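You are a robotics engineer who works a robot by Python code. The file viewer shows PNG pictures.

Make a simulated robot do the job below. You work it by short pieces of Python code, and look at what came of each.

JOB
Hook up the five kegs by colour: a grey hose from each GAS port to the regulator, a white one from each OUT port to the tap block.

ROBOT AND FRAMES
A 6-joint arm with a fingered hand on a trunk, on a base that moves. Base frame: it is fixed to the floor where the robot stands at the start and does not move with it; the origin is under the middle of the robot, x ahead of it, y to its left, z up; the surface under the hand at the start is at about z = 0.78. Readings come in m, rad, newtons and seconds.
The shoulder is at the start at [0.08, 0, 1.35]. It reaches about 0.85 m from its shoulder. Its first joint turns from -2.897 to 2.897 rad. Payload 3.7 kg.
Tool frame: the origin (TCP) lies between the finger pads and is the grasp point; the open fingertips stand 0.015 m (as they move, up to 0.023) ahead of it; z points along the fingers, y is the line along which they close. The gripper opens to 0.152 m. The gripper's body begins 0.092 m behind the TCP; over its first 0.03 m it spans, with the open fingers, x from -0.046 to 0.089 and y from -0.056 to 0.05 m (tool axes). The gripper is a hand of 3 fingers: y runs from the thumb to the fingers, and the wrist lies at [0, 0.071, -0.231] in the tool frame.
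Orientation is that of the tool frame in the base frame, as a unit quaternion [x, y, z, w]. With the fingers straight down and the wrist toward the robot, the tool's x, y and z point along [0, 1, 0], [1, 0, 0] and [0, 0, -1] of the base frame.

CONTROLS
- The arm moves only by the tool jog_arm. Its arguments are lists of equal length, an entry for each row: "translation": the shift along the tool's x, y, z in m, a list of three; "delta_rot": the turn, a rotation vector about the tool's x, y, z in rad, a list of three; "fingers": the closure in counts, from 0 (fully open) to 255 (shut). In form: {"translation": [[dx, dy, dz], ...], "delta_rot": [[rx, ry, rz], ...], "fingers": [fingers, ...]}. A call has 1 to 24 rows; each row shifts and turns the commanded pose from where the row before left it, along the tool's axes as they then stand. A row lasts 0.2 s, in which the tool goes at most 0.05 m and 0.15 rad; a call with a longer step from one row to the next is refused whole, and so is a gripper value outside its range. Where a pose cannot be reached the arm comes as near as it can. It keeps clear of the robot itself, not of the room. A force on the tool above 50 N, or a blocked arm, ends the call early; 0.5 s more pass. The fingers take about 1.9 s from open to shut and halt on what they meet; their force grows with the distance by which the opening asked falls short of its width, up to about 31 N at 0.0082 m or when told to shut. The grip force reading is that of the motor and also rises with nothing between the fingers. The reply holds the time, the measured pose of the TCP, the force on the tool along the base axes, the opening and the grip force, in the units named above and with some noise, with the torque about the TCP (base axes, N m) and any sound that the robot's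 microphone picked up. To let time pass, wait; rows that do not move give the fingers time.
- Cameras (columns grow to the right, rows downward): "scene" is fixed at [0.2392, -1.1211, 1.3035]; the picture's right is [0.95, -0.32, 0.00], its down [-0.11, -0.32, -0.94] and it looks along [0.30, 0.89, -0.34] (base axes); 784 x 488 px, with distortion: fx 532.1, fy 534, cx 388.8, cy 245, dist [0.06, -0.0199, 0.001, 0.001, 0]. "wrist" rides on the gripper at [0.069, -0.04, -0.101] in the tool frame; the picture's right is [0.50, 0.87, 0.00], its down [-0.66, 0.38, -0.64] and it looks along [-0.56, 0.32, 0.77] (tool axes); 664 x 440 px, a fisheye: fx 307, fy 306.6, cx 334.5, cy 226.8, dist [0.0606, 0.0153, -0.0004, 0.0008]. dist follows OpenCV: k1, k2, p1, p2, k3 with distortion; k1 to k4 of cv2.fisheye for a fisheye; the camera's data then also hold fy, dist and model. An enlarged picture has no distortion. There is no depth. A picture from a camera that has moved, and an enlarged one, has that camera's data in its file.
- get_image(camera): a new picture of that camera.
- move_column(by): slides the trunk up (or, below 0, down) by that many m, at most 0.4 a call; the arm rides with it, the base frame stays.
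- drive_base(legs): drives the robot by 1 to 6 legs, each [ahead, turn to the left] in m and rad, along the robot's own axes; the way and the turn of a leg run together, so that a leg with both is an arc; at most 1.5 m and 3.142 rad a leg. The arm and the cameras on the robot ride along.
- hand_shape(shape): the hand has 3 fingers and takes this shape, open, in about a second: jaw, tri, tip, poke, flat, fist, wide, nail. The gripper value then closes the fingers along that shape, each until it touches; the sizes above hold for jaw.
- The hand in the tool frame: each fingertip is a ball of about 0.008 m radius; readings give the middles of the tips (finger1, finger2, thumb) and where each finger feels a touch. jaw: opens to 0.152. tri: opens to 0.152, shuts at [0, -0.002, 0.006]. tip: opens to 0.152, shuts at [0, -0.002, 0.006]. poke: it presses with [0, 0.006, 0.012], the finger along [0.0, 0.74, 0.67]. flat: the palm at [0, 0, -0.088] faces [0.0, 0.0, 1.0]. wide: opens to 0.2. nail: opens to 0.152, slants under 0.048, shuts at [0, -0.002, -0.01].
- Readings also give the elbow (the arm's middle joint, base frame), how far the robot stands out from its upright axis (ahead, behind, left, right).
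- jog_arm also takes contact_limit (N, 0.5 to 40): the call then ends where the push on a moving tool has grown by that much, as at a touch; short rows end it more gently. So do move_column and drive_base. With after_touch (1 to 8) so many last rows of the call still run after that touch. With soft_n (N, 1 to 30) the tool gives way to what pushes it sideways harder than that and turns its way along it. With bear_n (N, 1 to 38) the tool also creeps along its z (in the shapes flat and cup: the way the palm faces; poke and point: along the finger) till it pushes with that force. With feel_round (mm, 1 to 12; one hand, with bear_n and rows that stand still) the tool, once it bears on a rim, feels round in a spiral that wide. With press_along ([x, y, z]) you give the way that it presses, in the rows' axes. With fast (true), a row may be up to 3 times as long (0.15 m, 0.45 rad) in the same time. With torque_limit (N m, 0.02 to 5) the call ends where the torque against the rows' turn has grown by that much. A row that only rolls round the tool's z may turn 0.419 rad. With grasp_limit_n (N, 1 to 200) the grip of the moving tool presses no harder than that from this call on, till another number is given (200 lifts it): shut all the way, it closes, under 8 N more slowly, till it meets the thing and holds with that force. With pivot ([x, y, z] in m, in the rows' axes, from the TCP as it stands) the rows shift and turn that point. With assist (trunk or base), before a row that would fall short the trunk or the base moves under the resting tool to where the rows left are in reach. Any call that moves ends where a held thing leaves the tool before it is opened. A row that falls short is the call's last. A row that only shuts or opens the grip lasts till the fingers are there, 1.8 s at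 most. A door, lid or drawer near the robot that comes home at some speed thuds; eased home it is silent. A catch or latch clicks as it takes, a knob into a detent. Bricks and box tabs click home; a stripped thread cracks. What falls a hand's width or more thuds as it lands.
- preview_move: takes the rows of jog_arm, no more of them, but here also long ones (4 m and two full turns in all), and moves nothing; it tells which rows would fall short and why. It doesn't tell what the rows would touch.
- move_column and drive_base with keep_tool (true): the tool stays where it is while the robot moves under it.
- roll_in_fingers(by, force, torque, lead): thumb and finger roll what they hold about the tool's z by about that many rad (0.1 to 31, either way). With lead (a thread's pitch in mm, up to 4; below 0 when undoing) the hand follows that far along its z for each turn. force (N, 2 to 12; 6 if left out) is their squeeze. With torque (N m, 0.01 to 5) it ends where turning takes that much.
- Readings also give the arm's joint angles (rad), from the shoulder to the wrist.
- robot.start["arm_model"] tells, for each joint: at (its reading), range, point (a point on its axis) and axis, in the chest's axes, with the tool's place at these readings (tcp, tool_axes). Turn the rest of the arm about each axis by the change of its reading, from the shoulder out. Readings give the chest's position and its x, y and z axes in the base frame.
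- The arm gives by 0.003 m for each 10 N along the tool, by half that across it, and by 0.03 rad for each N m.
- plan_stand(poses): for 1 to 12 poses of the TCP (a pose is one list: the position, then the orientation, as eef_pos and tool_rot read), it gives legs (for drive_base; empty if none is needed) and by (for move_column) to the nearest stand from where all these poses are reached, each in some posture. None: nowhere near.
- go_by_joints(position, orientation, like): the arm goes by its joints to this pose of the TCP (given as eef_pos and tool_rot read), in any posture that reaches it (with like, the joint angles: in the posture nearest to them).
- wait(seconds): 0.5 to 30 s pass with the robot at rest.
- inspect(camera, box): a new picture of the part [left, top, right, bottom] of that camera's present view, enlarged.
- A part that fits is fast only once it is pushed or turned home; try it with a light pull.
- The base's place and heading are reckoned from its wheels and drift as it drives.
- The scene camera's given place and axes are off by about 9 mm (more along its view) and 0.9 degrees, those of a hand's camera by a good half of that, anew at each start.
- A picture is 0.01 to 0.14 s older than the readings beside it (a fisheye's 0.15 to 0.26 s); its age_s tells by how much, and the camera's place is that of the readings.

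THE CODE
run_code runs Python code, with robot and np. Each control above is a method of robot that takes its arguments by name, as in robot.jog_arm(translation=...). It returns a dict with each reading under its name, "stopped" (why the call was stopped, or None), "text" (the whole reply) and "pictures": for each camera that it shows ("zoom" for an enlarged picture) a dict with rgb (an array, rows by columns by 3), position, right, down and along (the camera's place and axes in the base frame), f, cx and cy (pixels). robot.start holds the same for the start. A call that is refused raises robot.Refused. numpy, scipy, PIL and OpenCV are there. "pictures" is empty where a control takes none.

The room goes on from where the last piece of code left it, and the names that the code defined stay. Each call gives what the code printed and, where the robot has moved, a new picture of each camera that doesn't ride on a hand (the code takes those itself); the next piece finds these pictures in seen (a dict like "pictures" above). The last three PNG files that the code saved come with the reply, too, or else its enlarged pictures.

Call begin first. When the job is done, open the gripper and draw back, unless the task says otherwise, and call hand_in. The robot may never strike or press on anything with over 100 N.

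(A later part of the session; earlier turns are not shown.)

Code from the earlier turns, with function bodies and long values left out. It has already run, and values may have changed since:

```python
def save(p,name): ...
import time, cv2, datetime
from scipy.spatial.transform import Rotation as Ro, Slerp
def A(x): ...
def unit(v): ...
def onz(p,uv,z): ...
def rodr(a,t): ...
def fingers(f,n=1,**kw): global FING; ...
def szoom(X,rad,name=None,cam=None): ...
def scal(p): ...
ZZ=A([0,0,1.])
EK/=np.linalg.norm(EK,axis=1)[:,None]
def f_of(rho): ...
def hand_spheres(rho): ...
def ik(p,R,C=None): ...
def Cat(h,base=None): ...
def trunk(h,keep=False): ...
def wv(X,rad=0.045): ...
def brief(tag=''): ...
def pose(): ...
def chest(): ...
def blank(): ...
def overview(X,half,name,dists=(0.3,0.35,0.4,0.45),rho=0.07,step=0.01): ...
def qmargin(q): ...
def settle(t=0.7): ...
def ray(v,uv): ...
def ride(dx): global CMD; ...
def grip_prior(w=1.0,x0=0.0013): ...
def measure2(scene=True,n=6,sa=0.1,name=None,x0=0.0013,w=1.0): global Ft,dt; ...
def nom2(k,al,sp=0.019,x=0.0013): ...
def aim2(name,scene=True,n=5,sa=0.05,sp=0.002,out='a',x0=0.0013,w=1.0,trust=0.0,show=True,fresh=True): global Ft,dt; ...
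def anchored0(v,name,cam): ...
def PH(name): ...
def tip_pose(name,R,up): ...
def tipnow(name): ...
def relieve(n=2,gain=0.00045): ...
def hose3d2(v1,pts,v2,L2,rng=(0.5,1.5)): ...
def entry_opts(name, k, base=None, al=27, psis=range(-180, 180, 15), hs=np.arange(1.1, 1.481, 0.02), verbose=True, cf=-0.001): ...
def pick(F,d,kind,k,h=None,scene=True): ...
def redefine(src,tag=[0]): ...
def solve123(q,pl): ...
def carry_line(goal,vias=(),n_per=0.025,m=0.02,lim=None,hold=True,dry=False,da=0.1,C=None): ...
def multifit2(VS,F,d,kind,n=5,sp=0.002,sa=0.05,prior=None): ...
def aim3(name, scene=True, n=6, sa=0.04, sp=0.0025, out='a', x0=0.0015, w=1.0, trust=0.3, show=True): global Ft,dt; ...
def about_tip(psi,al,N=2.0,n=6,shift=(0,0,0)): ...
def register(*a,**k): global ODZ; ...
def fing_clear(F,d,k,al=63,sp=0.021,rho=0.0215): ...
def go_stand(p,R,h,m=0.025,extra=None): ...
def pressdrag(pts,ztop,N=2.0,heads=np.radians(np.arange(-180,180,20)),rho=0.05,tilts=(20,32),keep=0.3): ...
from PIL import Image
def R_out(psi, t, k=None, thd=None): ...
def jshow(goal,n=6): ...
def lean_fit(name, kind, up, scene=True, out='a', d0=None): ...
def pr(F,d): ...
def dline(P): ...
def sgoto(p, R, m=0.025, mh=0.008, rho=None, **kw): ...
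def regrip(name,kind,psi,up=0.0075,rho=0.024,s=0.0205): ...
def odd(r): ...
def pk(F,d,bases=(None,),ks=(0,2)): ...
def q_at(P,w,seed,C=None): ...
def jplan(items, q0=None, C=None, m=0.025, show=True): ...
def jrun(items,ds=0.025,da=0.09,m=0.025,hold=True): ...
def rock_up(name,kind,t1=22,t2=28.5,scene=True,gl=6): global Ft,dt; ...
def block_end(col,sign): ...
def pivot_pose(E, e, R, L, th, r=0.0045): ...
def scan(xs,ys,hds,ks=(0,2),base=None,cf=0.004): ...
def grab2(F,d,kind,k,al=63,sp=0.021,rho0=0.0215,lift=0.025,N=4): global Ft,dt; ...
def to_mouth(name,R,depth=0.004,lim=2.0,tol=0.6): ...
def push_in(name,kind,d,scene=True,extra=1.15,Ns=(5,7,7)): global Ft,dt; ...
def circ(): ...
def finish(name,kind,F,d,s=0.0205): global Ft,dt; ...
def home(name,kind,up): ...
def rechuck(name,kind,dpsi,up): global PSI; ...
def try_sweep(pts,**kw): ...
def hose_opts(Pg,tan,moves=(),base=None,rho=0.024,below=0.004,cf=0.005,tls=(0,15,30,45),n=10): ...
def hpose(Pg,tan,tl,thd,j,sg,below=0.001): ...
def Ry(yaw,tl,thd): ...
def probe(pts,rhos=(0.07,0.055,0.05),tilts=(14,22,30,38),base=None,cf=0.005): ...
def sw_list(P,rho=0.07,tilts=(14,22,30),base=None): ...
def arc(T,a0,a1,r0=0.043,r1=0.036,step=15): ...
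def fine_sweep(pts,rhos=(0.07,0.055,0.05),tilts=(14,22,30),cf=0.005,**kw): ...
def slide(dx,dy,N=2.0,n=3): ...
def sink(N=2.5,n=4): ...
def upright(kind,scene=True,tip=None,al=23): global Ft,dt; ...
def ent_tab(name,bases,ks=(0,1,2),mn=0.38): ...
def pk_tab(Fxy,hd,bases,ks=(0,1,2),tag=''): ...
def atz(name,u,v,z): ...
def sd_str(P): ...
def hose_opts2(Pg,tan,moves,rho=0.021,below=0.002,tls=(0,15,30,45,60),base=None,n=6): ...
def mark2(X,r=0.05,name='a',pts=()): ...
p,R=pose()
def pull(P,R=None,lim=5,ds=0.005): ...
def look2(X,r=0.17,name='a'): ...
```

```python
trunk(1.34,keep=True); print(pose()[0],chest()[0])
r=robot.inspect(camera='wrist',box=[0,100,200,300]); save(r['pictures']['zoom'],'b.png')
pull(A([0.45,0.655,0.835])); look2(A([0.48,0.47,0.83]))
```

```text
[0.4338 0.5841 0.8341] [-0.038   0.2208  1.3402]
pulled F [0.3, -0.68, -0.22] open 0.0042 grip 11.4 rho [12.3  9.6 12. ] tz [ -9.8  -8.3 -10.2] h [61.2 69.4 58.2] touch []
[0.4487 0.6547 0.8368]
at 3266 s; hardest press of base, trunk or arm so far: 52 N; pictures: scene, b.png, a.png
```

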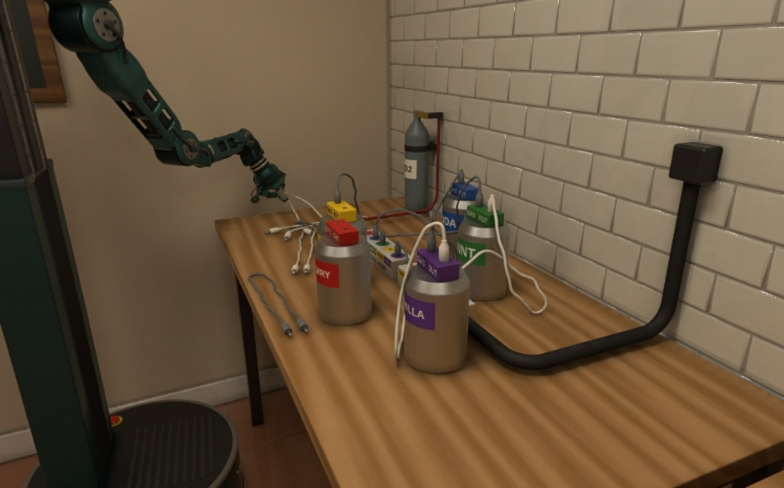

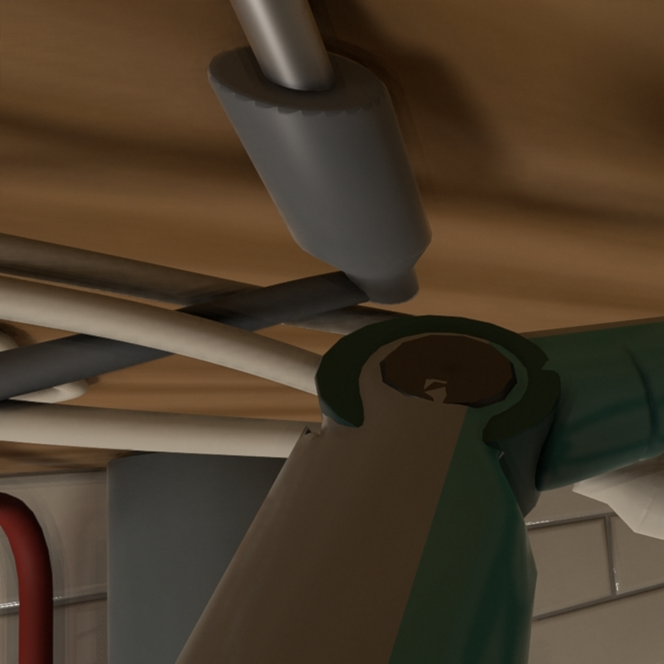

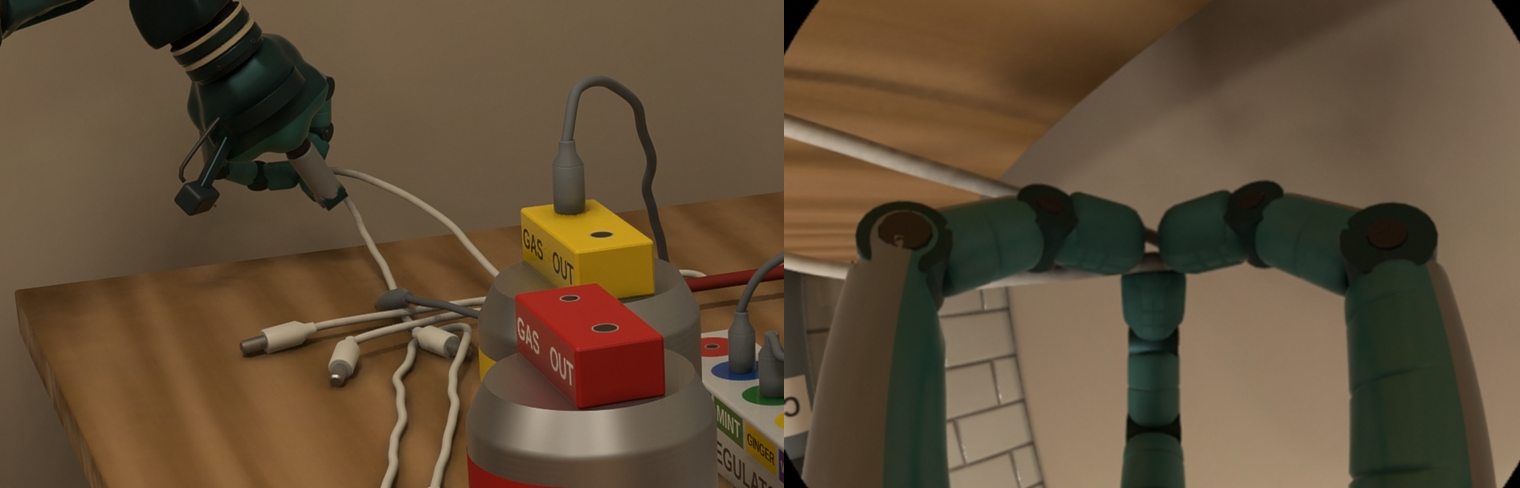

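```python
p,R=pose(); X=A([0.5,0.38,0.79]); best=[]
for hd in range(-180,180,15):
  for t,thd in [(0,0),(15,-90),(30,-90),(15,0),(30,0),(15,60),(30,60)]:
    for P in [A([0.46,0.62,0.87]),A([0.46,0.58,0.92])]:
      Rr=R_out(hd,t,1,thd); q=ik(P,Rr)
      if q is None or qmargin(q)<0.08: continue
      c=P+Rr@A([0.069,-0.04,-0.101]); al=Rr@A([-0.56,0.32,0.77]); ang=np.degrees(np.arccos(unit(X-c)@unit(al))); dn=(Rr@A([-0.66,0.38,-0.64]))@unit(X-c)
      rot=np.linalg.norm(Ro.from_matrix(R.T@Rr).as_rotvec())
      best.append((round(ang+rot*25+dn*30,1),round(ang),round(dn,2),round(rot,2),hd,t,thd,P.tolist(),q.round(2).tolist()))
for b in sorted(best)[:8]: print(b)
blank()
```

```text
(np.float64(57.8), 63, np.float64(-0.8), np.float64(0.75), 60, 15, 0, [0.46, 0.58, 0.92], [-0.91, 0.79, 0.95, -0.87, -1.81, -1.28])
(np.float64(59.1), 66, np.float64(-0.87), np.float64(0.77), 60, 30, 0, [0.46, 0.58, 0.92], [-0.99, 0.66, 1.08, -1.06, -1.76, -1.13])
(np.float64(60.3), 62, np.float64(-0.73), np.float64(0.81), 60, 0, 0, [0.46, 0.58, 0.92], [-0.83, 1.0, 0.56, -0.67, -1.76, -1.33])
(np.float64(61.4), 66, np.float64(-0.88), np.float64(0.88), 75, 15, 0, [0.46, 0.58, 0.92], [-0.92, 0.72, 1.08, -0.91, -1.69, -1.53])
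(np.float64(62.5), 72, np.float64(-0.78), np.float64(0.57), 60, 15, 60, [0.46, 0.58, 0.92], [-0.8, 0.71, 1.17, -0.62, -1.8, -1.38])
(np.float64(63.1), 66, np.float64(-0.84), np.float64(0.91), 75, 0, 0, [0.46, 0.58, 0.92], [-0.83, 0.88, 0.82, -0.7, -1.7, -1.62])
(np.float64(63.1), 67, np.float64(-0.92), np.float64(0.93), 75, 30, 0, [0.46, 0.58, 0.92], [-1.0, 0.6, 1.17, -1.12, -1.62, -1.36])
(np.float64(64.8), 76, np.float64(-0.61), np.float64(0.27), 45, 30, 60, [0.46, 0.58, 0.92], [-0.76, 0.57, 1.41, -0.47, -1.82, -1.1])
at 3266 s; hardest press of base, trunk or arm so far: 52 N; pictures: a.png
```

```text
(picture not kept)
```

```python
R=pose()[1]
for h in (1.34,1.4,1.48):
    print(h,[ (lambda q:None if q is None else round(qmargin(q),2))(ik(A(P),R,Cat(h))) for P in [(0.42,0.60,0.92),(0.38,0.53,1.0),(0.36,0.48,1.06),(0.36,0.45,1.12),(0.36,0.45,1.18)]])
pull(A([0.42,0.61,0.90])); trunk(1.42); pull(A([0.38,0.54,1.0])); look2(A([0.45,0.42,0.87]))
```

```text
1.34 [np.float64(0.3), np.float64(-0.05), np.float64(-0.32), np.float64(-0.57), np.float64(-0.75)]
1.4 [np.float64(0.42), np.float64(0.16), np.float64(-0.09), np.float64(-0.34), np.float64(-0.57)]
1.48 [np.float64(0.42), np.float64(0.22), np.float64(0.16), np.float64(0.0), np.float64(-0.25)]
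pulled F [0.19, -0.23, -0.11] open 0.0042 grip 11.6 rho [12.3  9.6 12. ] tz [ -9.8  -8.3 -10.2] h [122.4 130.6 119.4] touch []
[0.4189 0.6105 0.898 ]
pulled F [0.16, 0.02, -0.58] open 0.0038 grip 12.2 rho [12.3  9.6 12. ] tz [ -9.8  -8.3 -10.2] h [224.6 232.8 221.5] touch []
[0.3806 0.5415 1.0002]
at 3276 s; hardest press of base, trunk or arm so far: 52 N; pictures: scene, a.png
```

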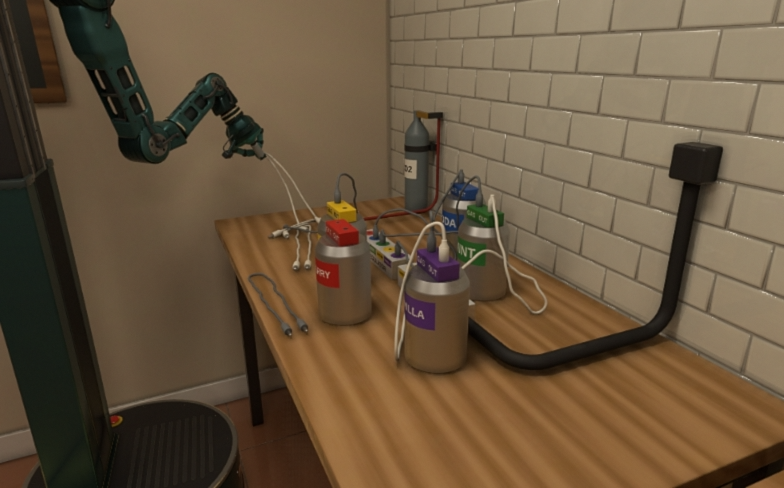

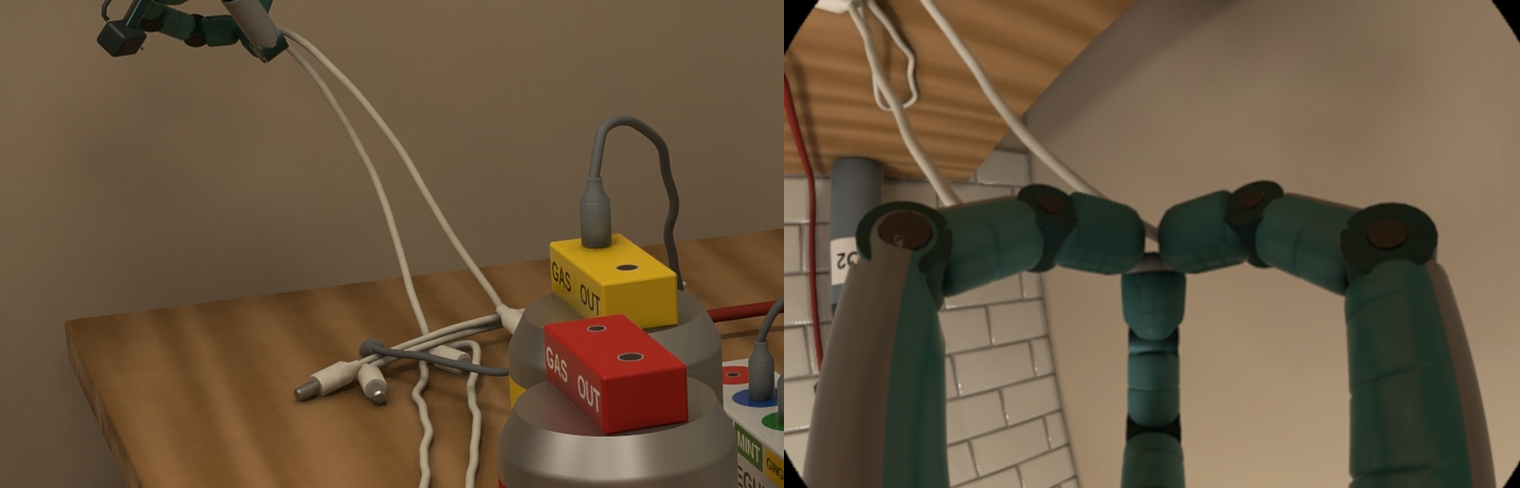

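```python
trunk(1.45); settle(0.5); s=scal(szoom(A([0.46,0.40,0.83]),0.09)); save(s,'b.png'); brief()
trunk(1.48); settle(0.5); s=scal(szoom(A([0.46,0.40,0.83]),0.1)); save(s,'a.png'); brief()
```

```text
F [0.14, 0.04, -0.86] open 0.0041 grip 12.1 rho [12.3  9.6 12. ] tz [ -9.8  -8.3 -10.2] h [258.4 266.6 255.3] touch []
 F [0.24, -0.16, -0.46] open 0.0041 grip 12.0 rho [12.3  9.6 12. ] tz [ -9.8  -8.3 -10.2] h [284.2 292.4 281.1] touch []
at 3279 s; hardest press of base, trunk or arm so far: 52 N; pictures: scene, b.png, a.png
```

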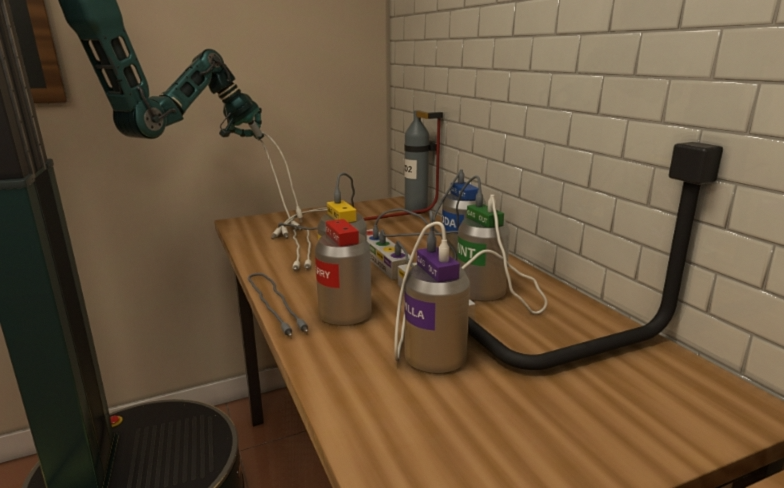

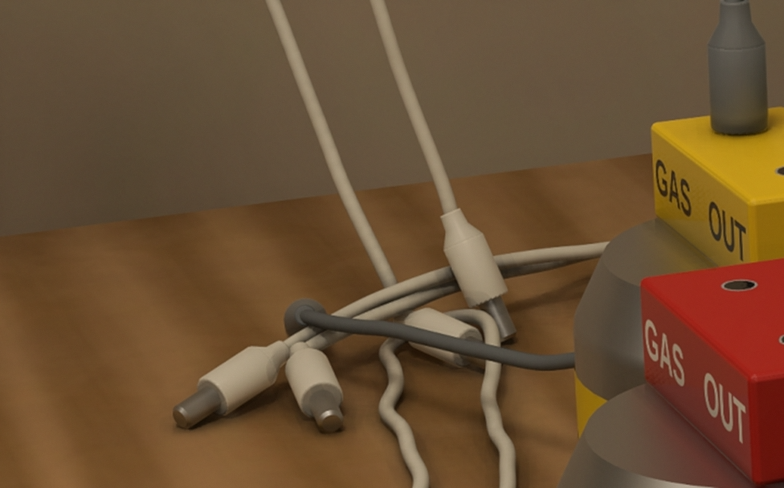

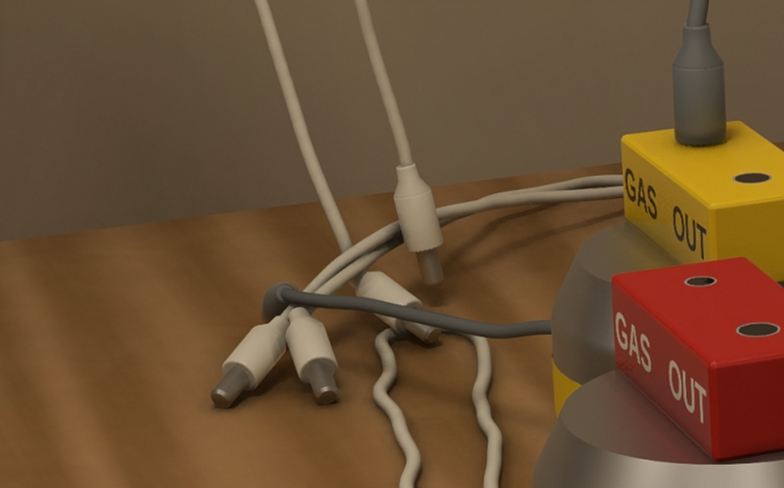

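```python
pull(A([0.39,0.62,1.07])); s=scal(szoom(A([0.45,0.44,0.83]),0.11)); save(s,'b.png')
pull(A([0.40,0.68,1.09])); s=scal(szoom(A([0.45,0.46,0.84]),0.13)); save(s,'a.png')
```

```text
pulled F [0.05, 0.08, -0.47] open 0.0043 grip 12.0 rho [12.3  9.6 12. ] tz [ -9.8  -8.3 -10.2] h [294.3 302.5 291.3] touch []
[0.3922 0.6188 1.0699]
pulled F [-0.31, -0.05, -0.05] open 0.0043 grip 11.8 rho [12.3  9.6 12. ] tz [ -9.8  -8.3 -10.2] h [314.  322.2 310.9] touch []
[0.4004 0.6798 1.0896]
at 3288 s; hardest press of base, trunk or arm so far: 52 N; pictures: scene, b.png, a.png
```

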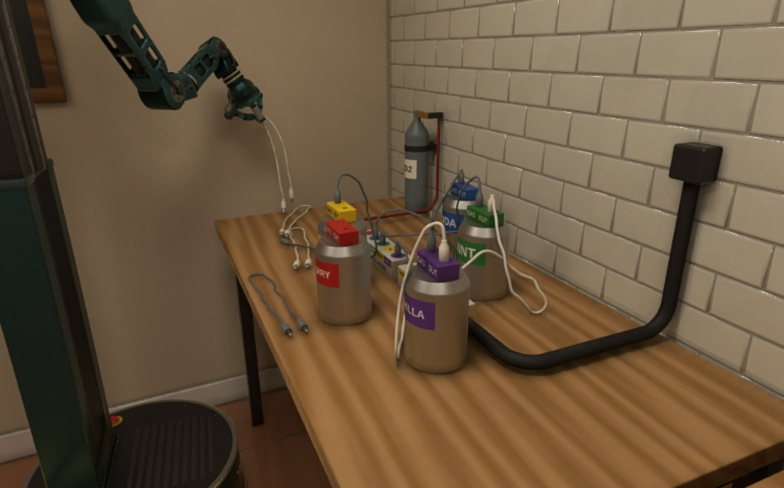

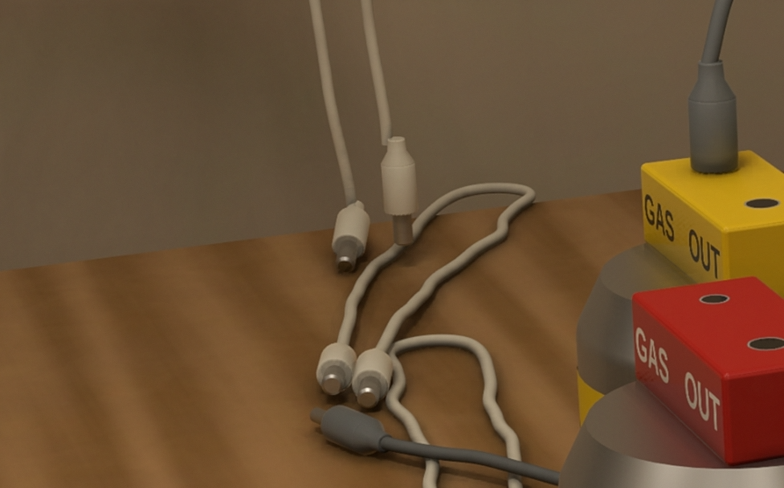

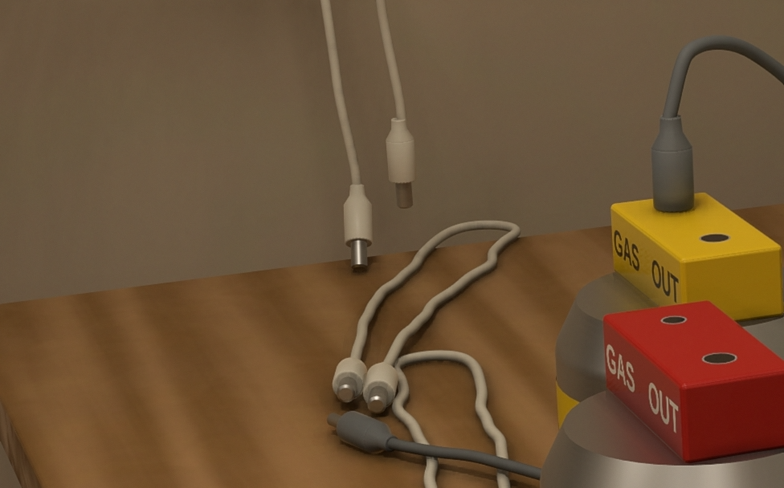

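```python
R=pose()[1]
for b in [None,(-0.12,0.22,0.004),(-0.2,0.22,0.004)]:
    print(b,[ (lambda q:None if q is None else round(float(qmargin(q)),2))(ik(A(P),R,Cat(1.48,b))) for P in [(0.40,0.68,1.13),(0.32,0.68,1.13),(0.30,0.5,1.13),(0.34,0.51,1.07),(0.45,0.52,1.0),(0.55,0.53,0.93)]])
for h in (1.3,1.36,1.42,1.48):
  for b in [None,(0.06,0.22,0.004),(0.12,0.22,0.004)]:
    print(h,b,[ (lambda q:None if q is None else round(float(qmargin(q)),2))(ik(A(P),R,Cat(h,b))) for P in [(0.55,0.53,0.93),(0.62,0.54,0.87),(0.67,0.55,0.82)]])
blank()
```

```text
None [0.12, -0.02, -0.13, 0.15, 0.4, 0.49]
(-0.12, 0.22, 0.004) [0.3, 0.13, -0.02, 0.25, 0.65, None]
(-0.2, 0.22, 0.004) [0.51, 0.3, 0.1, 0.37, 0.44, None]
1.3 None [0.35, 0.54, None]
1.3 (0.06, 0.22, 0.004) [0.16, 0.49, 0.63]
1.3 (0.12, 0.22, 0.004) [0.07, 0.38, 0.62]
1.36 None [0.54, 0.17, None]
1.36 (0.06, 0.22, 0.004) [0.36, 0.64, 0.26]
1.36 (0.12, 0.22, 0.004) [0.28, 0.45, 0.63]
1.42 None [0.72, None, None]
1.42 (0.06, 0.22, 0.004) [0.41, 0.63, None]
1.42 (0.12, 0.22, 0.004) [0.25, 0.46, 0.29]
1.48 None [0.49, None, None]
1.48 (0.06, 0.22, 0.004) [0.41, 0.11, None]
1.48 (0.12, 0.22, 0.004) [0.24, 0.52, None]
at 3288 s; hardest press of base, trunk or arm so far: 52 N; pictures: a.png
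```

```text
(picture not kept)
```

```python
pull(A([0.42,0.66,1.125]),ds=0.012); ride(-0.08); pull(A([0.38,0.60,1.125]),ds=0.012); ride(-0.08); pull(A([0.31,0.50,1.125]),ds=0.01); settle(1.0)
s=look2(A([0.38,0.48,0.85]),0.13)
v=wv(A([0.38,0.5,0.83]),0.15); save(v,'b.png')
```

```text
pulled F [0.13, -0.14, -0.86] open 0.0043 grip 12.0 rho [12.3  9.6 12. ] tz [ -9.8  -8.3 -10.2] h [347.9 356.1 344.8] touch []
[0.4213 0.6607 1.1235]
ride clearance 0.07949960002407243
None {} [-0.1188  0.2217  0.0048]
pulled F [0.33, -0.08, -1.36] open 0.004 grip 11.7 rho [12.3  9.6 12. ] tz [ -9.8  -8.3 -10.2] h [351.4 359.6 348.3] touch []
[0.3791 0.6005 1.127 ]
ride clearance 0.13377801861972927
None {} [-0.2006  0.2182  0.0038]
pulled F [-0.19, 0.29, -0.31] open 0.0042 grip 12.1 rho [12.3  9.6 12. ] tz [ -9.8  -8.3 -10.2] h [350.8 359.  347.7] touch []
[0.3072 0.501  1.1264]
at 3310 s; hardest press of base, trunk or arm so far: 52 N; pictures: scene, a.png, b.png
```

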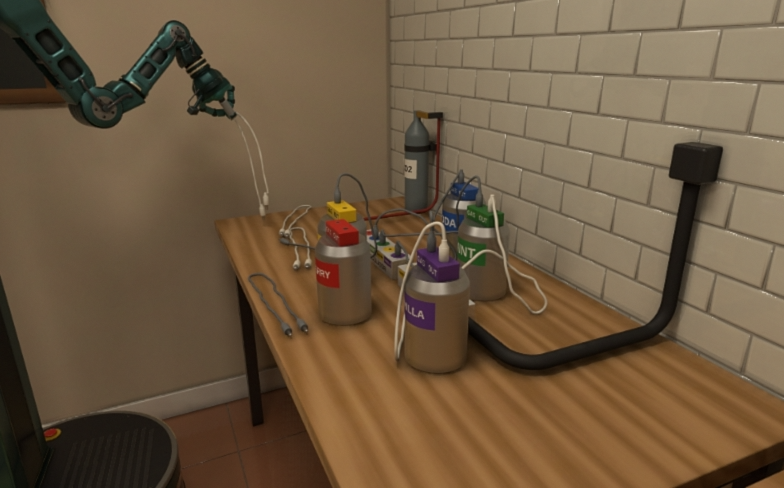

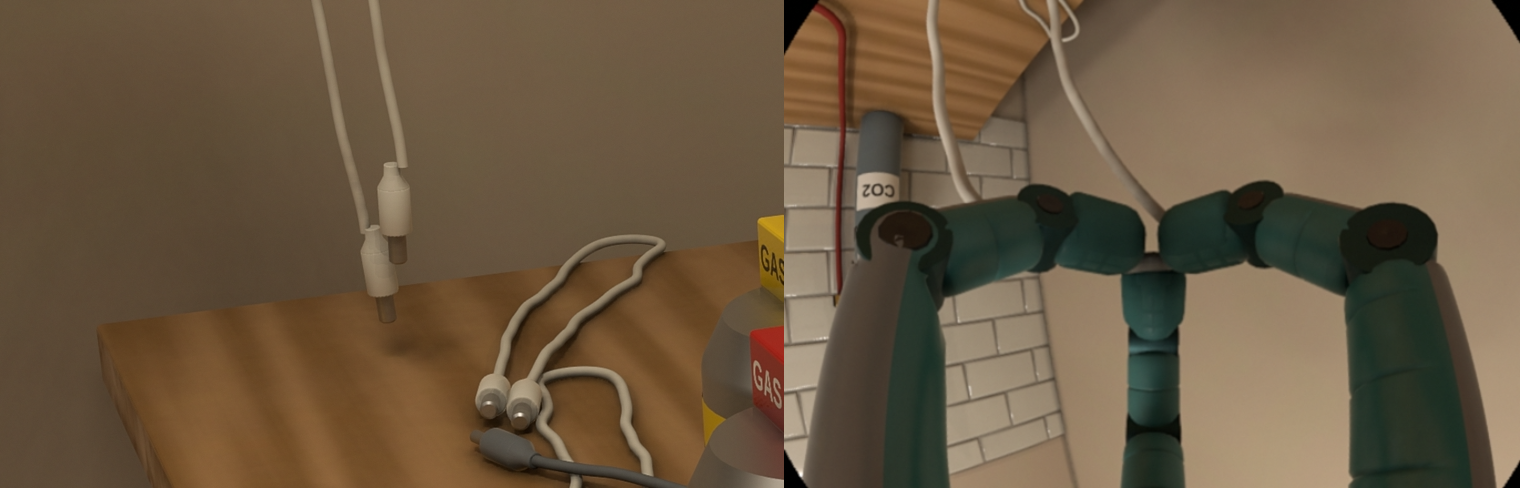

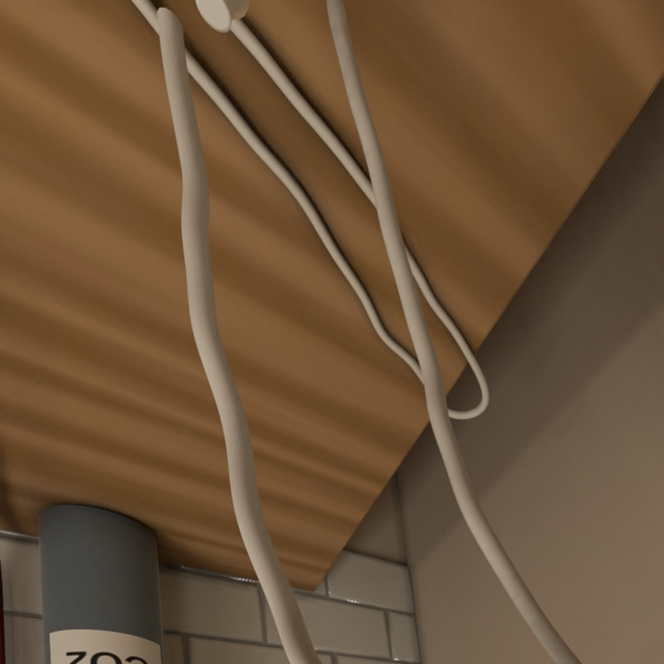

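```python
print(onz(s,(385,345),0.78))
ride(-0.03); R=pose()[1]
pull(A([0.29,0.49,1.105]),ds=0.006); pull(A([0.33,0.49,1.075]),ds=0.006); pull(A([0.37,0.495,1.05]),ds=0.008)
s=scal(szoom(A([0.40,0.48,0.83]),0.11)); save(s,'b.png')
ride(0.09); trunk(1.43); ride(0.08); trunk(1.37); s=scal(szoom(A([0.45,0.48,0.83]),0.15)); save(s,'a.png'); print(pose()[0])
```

```text
Traceback (most recent call last):
  File "code475", line 1, in <module>
    print(onz(s,(385,345),0.78))
          ~~~^^^^^^^^^^^^^^^^^^
  File "code2", line 29, in onz
    d=ray(p,uv); t=(z-p['position'][2])/d[:,2]; return p['position']+d*t[:,None]
                                        ~^^^^^
TypeError: tuple indices must be integers or slices, not tuple
at 3310 s; hardest press of base, trunk or arm so far: 52 N; pictures: none, as the robot has not moved
```

```python
def onz(v,uv,z=0.788):
    o,r=ray(v,A(uv,float)); return o+r*(z-o[2])/r[2]
print(onz(s,(385,345),0.78))
ride(-0.03); R=pose()[1]
pull(A([0.29,0.49,1.105]),ds=0.006); pull(A([0.33,0.49,1.075]),ds=0.006); pull(A([0.37,0.495,1.05]),ds=0.008)
s=scal(szoom(A([0.40,0.48,0.83]),0.11)); save(s,'b.png')
ride(0.09); trunk(1.43); ride(0.08); trunk(1.37); s=scal(szoom(A([0.45,0.48,0.83]),0.15)); save(s,'a.png'); print(pose()[0])
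```

```text
Traceback (most recent call last):
  File "code476", line 3, in <module>
    print(onz(s,(385,345),0.78))
          ~~~^^^^^^^^^^^^^^^^^^
  File "code476", line 2, in onz
    o,r=ray(v,A(uv,float)); return o+r*(z-o[2])/r[2]
              ~^^^^^^^^^^
TypeError: A() takes 1 positional argument but 2 were given
at 3310 s; hardest press of base, trunk or arm so far: 52 N; pictures: none, as the robot has not moved
```

```python
def onz(v,uv,z=0.788):
    o,r=ray(v,A(uv)); return o+r*(z-o[2])/r[2]
try: print(onz(s,(385,345),0.78))
except Exception as e: print(e)
ride(-0.03); R=pose()[1]
pull(A([0.29,0.49,1.105]),ds=0.006); pull(A([0.33,0.49,1.075]),ds=0.006); pull(A([0.37,0.495,1.05]),ds=0.008)
s=scal(szoom(A([0.40,0.48,0.83]),0.11)); save(s,'b.png')
ride(0.09); trunk(1.43); ride(0.08); trunk(1.37); s=scal(szoom(A([0.45,0.48,0.83]),0.15)); save(s,'a.png'); print(pose()[0])
```

```text
[0.3755 0.5343 0.78  ]
ride clearance 0.23536744400442278
None {} [-0.2294  0.222  -0.0002]
pulled F [0.18, -0.28, -0.51] open 0.0042 grip 12.4 rho [12.3  9.6 12. ] tz [ -9.8  -8.3 -10.2] h [330.8 339.  327.7] touch []
[0.288  0.4888 1.1064]
pulled F [-0.08, 0.46, -0.48] open 0.0042 grip 12.1 rho [12.3  9.6 12. ] tz [ -9.8  -8.3 -10.2] h [300.8 309.  297.7] touch []
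[0.3287 0.4895 1.0764]
pulled F [0.02, -0.1, -0.34] open 0.0042 grip 11.9 rho [12.3  9.6 12. ] tz [ -9.8  -8.3 -10.2] h [274.8 283.  271.7] touch []
[0.37   0.4949 1.0504]
ride clearance 0.2500401728575672
None {} [-0.1423  0.2224  0.0038]
ride clearance 0.20745767130897733
None {} [-0.0552  0.2204  0.0058]
[0.5388 0.4946 0.9438]
at 3331 s; hardest press of base, trunk or arm so far: 52 N; pictures: scene, b.png, a.png
```

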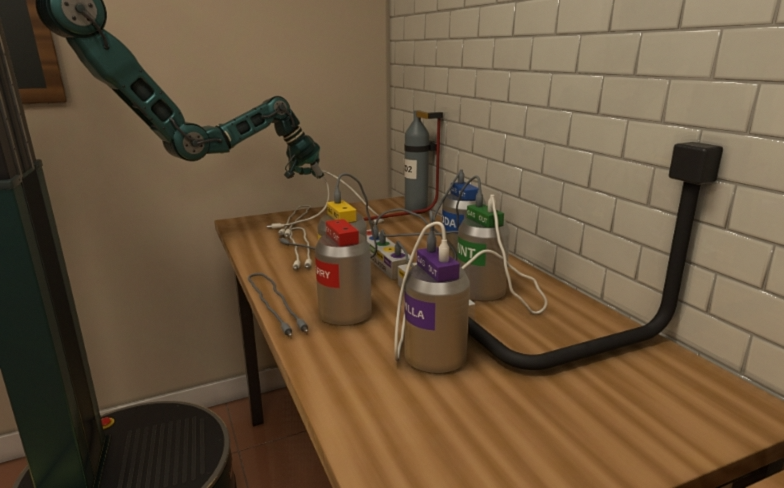

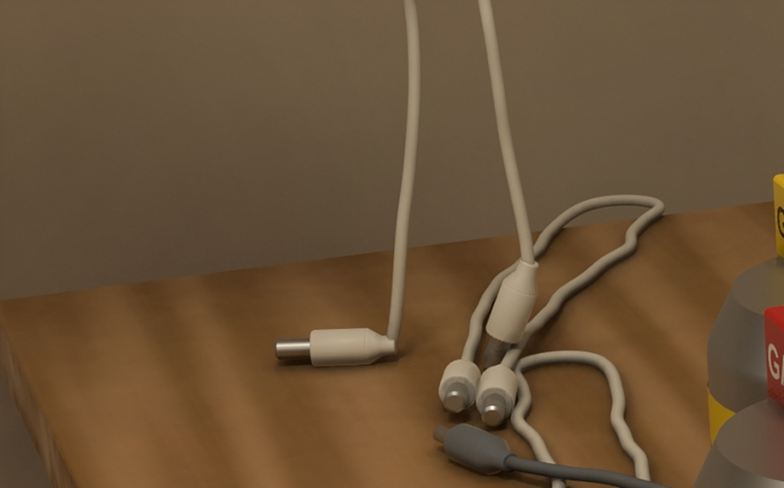

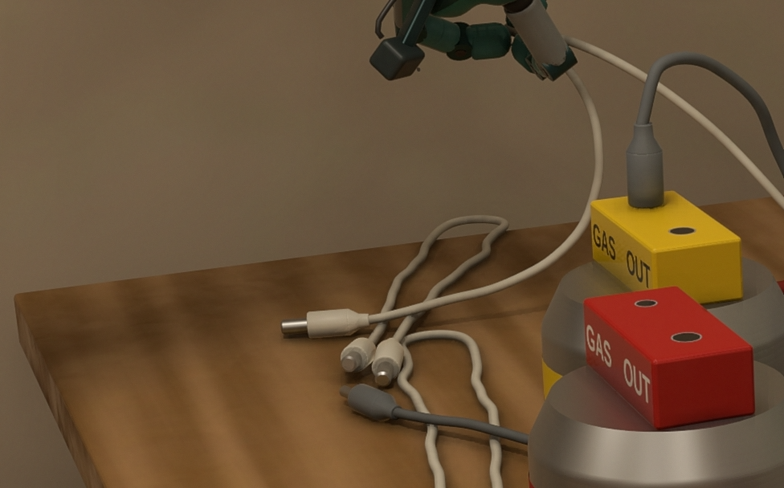

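```python
look2(A([0.66,0.40,0.85]),0.17)
```

```text
at 3331 s; hardest press of base, trunk or arm so far: 52 N; pictures: a.png
```

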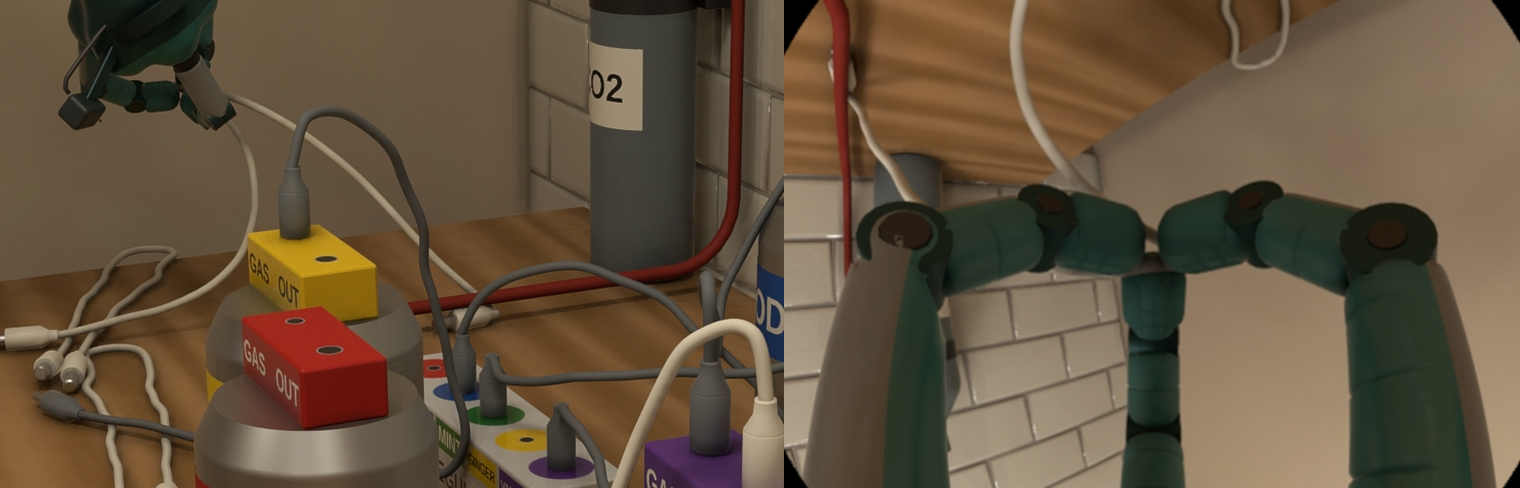

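```python
p,R=pose(); Rvv=rodr(unit(np.cross(R[:,2],-ZZ)),np.arccos(-R[2,2]))@R
trunk(1.46); p=pose()[0]
for a in (0,-45,-90,-130):
    q=ik(A([0.53,0.53,1.04]),rodr(ZZ,np.radians(a))@Rvv); print(a,None if q is None else (q.round(2),round(qmargin(q),2)))
for a in (-90,-130):
  for h,b in [(1.36,None),(1.3,(0.05,0.22,0)),(1.3,(0.12,0.22,0))]:
    for P in [(0.6,0.54,0.92),(0.68,0.56,0.81)]:
        q=ik(A(P),rodr(ZZ,np.radians(a))@Rvv,Cat(h,b)); print(a,h,b,P,None if q is None else (q.round(2),round(qmargin(q),2)))
look2(A([0.6,0.45,0.87]),0.18)
```

```text
0 None
-45 None
-90 None
-130 None
-90 1.36 None (0.6, 0.54, 0.92) None
-90 1.36 None (0.68, 0.56, 0.81) None
-90 1.3 (0.05, 0.22, 0) (0.6, 0.54, 0.92) None
-90 1.3 (0.05, 0.22, 0) (0.68, 0.56, 0.81) None
-90 1.3 (0.12, 0.22, 0) (0.6, 0.54, 0.92) (array([-0.63,  1.06,  0.58,  0.27, -2.3 ,  0.43]), np.float64(-0.36))
-90 1.3 (0.12, 0.22, 0) (0.68, 0.56, 0.81) None
-130 1.36 None (0.6, 0.54, 0.92) None
-130 1.36 None (0.68, 0.56, 0.81) None
-130 1.3 (0.05, 0.22, 0) (0.6, 0.54, 0.92) None
-130 1.3 (0.05, 0.22, 0) (0.68, 0.56, 0.81) None
-130 1.3 (0.12, 0.22, 0) (0.6, 0.54, 0.92) (array([-0.56,  0.9 ,  0.94,  0.68, -2.17,  1.25]), np.float64(-0.23))
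-130 1.3 (0.12, 0.22, 0) (0.68, 0.56, 0.81) None
at 3332 s; hardest press of base, trunk or arm so far: 52 N; pictures: scene, a.png
```

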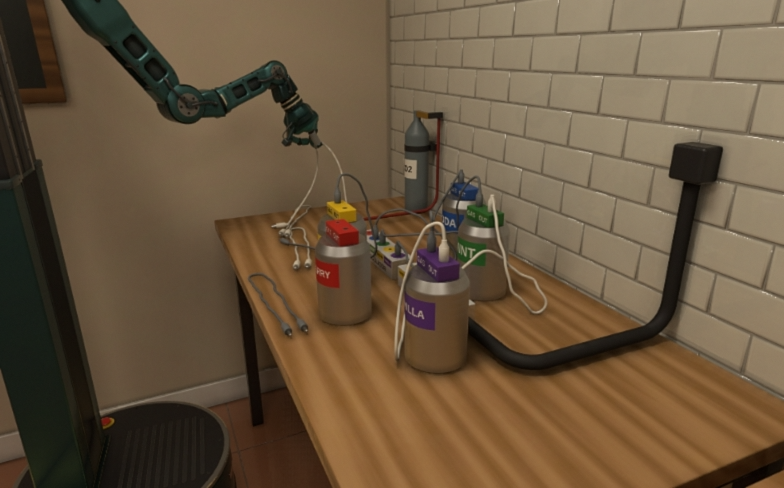

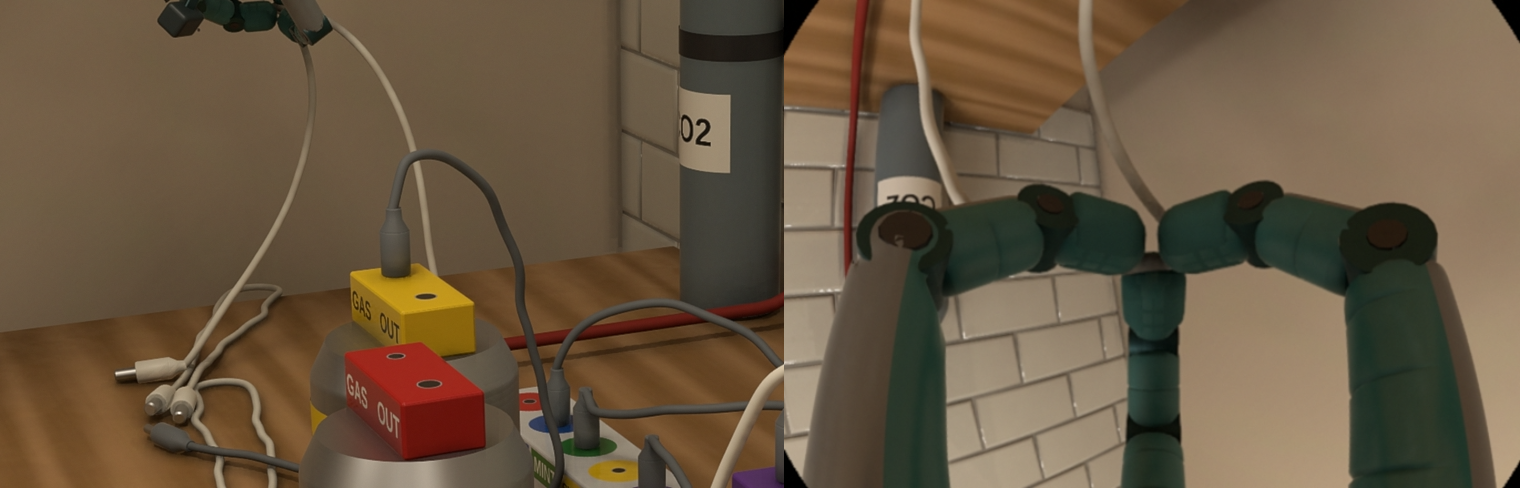

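```python
p,R=pose(); print(p,np.round(R@EK[1],2),chest()[0])
def mg(P,Rr,h=None,b=None):
    q=ik(A(P),Rr,Cat(chest()[0][2] if h is None else h,b)); return None if q is None else (round(float(qmargin(q)),2),round(float(q[5]),1))
for psi in (45,0,-40,-75,-100):
  for t,thd in ((40,45),(30,30),(40,15)):
    Rr=R_out(psi,t,1,thd); print(psi,t,thd,mg((0.53,0.51,1.04),Rr),mg((0.53,0.51,1.04),Rr,None,(0.04,0.22,0)),mg((0.6,0.53,0.92),Rr,1.36,(0.08,0.22,0)),mg((0.68,0.55,0.815),Rr,1.26,(0.14,0.22,0)))
blank()
```

```text
[0.539  0.494  1.0328] [0.53 0.49 0.69] [-0.062   0.2208  1.4582]
45 40 45 (0.43, -1.1) (0.23, -1.1) (0.35, -1.0) (0.4, -1.0)
45 30 30 (0.31, -1.1) (0.08, -1.2) (0.2, -1.1) (0.27, -1.0)
45 40 15 (0.38, -1.0) (0.16, -1.0) (0.26, -0.9) (0.31, -0.8)
0 40 45 (0.1, -0.5) (-0.11, -0.5) (0.03, -0.4) (0.11, -0.4)
0 30 30 (0.02, -0.5) (-0.24, -0.4) (-0.09, -0.4) (0.01, -0.3)
0 40 15 (0.09, -0.4) (-0.14, -0.3) (-0.01, -0.3) (0.08, -0.2)
-40 40 45 (0.04, 0.0) (-0.15, 0.2) (-0.01, 0.2) (0.08, 0.2)
-40 30 30 (-0.03, 0.1) (-0.28, 0.3) (-0.12, 0.3) (-0.01, 0.3)
-40 40 15 (0.04, 0.2) (-0.17, 0.3) (-0.02, 0.3) (0.07, 0.4)
-75 40 45 (0.15, 0.5) (0.03, 0.8) (0.15, 0.7) (0.22, 0.6)
-75 30 30 (0.09, 0.7) (-0.09, 0.9) (0.05, 0.8) (0.14, 0.8)
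-75 40 15 (0.18, 0.7) (0.03, 0.9) (0.17, 0.8) (0.24, 0.8)
-100 40 45 (0.32, 0.9) (0.25, 1.1) (0.35, 1.0) (0.41, 0.9)
-100 30 30 (0.26, 1.0) (0.14, 1.3) (0.26, 1.2) (0.33, 1.1)
-100 40 15 (0.37, 1.0) (0.27, 1.2) (0.39, 1.2) (0.46, 1.1)
at 3332 s; hardest press of base, trunk or arm so far: 52 N; pictures: a.png
```

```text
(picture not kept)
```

```python
for psi,t,thd in ((10,42,45),(-30,42,40),(-65,42,30),(-95,40,20)):
    sgoto(A([0.54,0.51,1.04]),R_out(psi,t,1,thd),ds=0.01,da=0.07)
settle(0.5); s=scal(szoom(A([0.5,0.47,0.87]),0.18)); save(s,'b.png')
trunk(1.43); ride(0.06); trunk(1.38); ride(0.05); trunk(1.32); ride(0.03); print(pose()[0])
s=scal(szoom(A([0.5,0.47,0.83]),0.18)); save(s,'a.png')
```

```text
ride clearance 0.1783614498353723
None {} [-0.0012  0.2207  0.0038]
ride clearance 0.1570131696586981
None {} [0.0442 0.2246 0.0038]
ride clearance 0.10451480948795049
None {} [0.0771 0.2238 0.0028]
[0.6791 0.5118 0.8961]
at 3354 s; hardest press of base, trunk or arm so far: 52 N; pictures: scene, b.png, a.png
```

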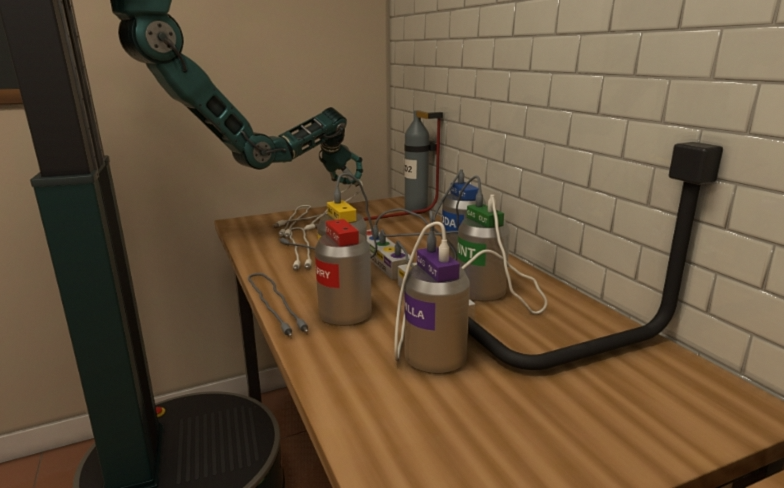

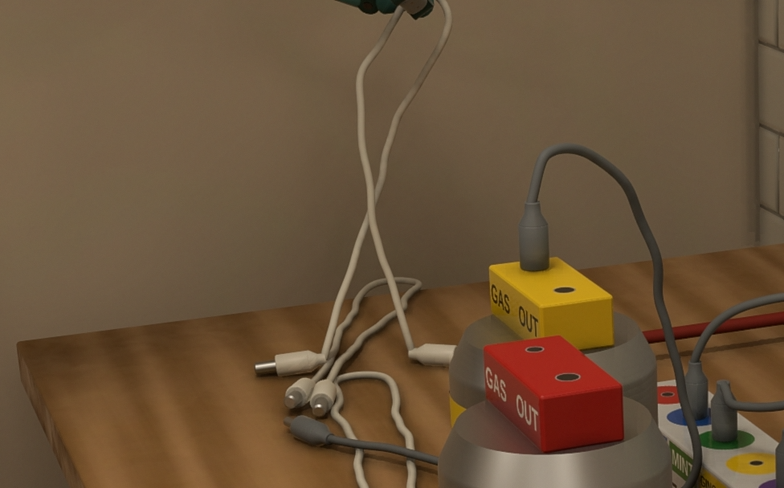

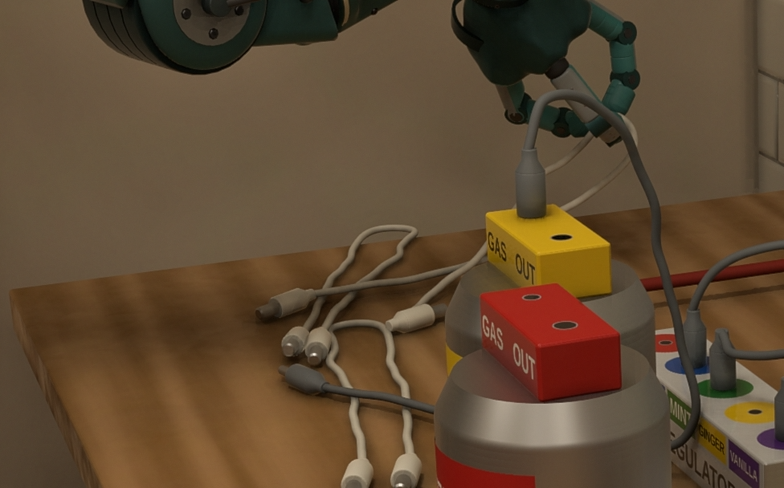

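```python
p,R=pose(); H=hand_spheres(0.012); low=((H[:,:3]@R.T)[:,2]-H[:,3]).min(); print(low)
trunk(1.28); p=pose()[0]; sgoto(A([0.695,0.52,0.78-low+0.012]),R,mh=0.003,ds=0.008,contact_limit=4); fingers(f_of(0.028),1,grasp_limit_n=5); settle(0.5); brief('open')
p=pose()[0]; sgoto(p-0.03*R[:,2]+[0,0,0.02],R,mh=0.003,ds=0.008); fingers(f_of(0.05)); p=pose()[0]; sgoto(p+[0,0,0.08],R,ds=0.02); brief()
trunk(1.46)
overview((0.52,0.36),0.28,'a',dists=(0.45,0.5,0.55),step=0.02)
```

```text
-0.009631690858934188
open F [-0.19, -0.05, 0.06] open 0.0407 grip 0.0 rho [28.6 28.4 28. ] tz [ -9.7 -10.6  -9.9] h [46.5 21.2 18.3] touch []
 F [-0.3, 0.0, 0.4] open 0.0832 grip 0.1 rho [50.9 49.1 49.4] tz [6.6 6.3 6.3] h [171.  125.5 121. ] touch []
at 3371 s; hardest press of base, trunk or arm so far: 52 N; pictures: scene, a.png
```

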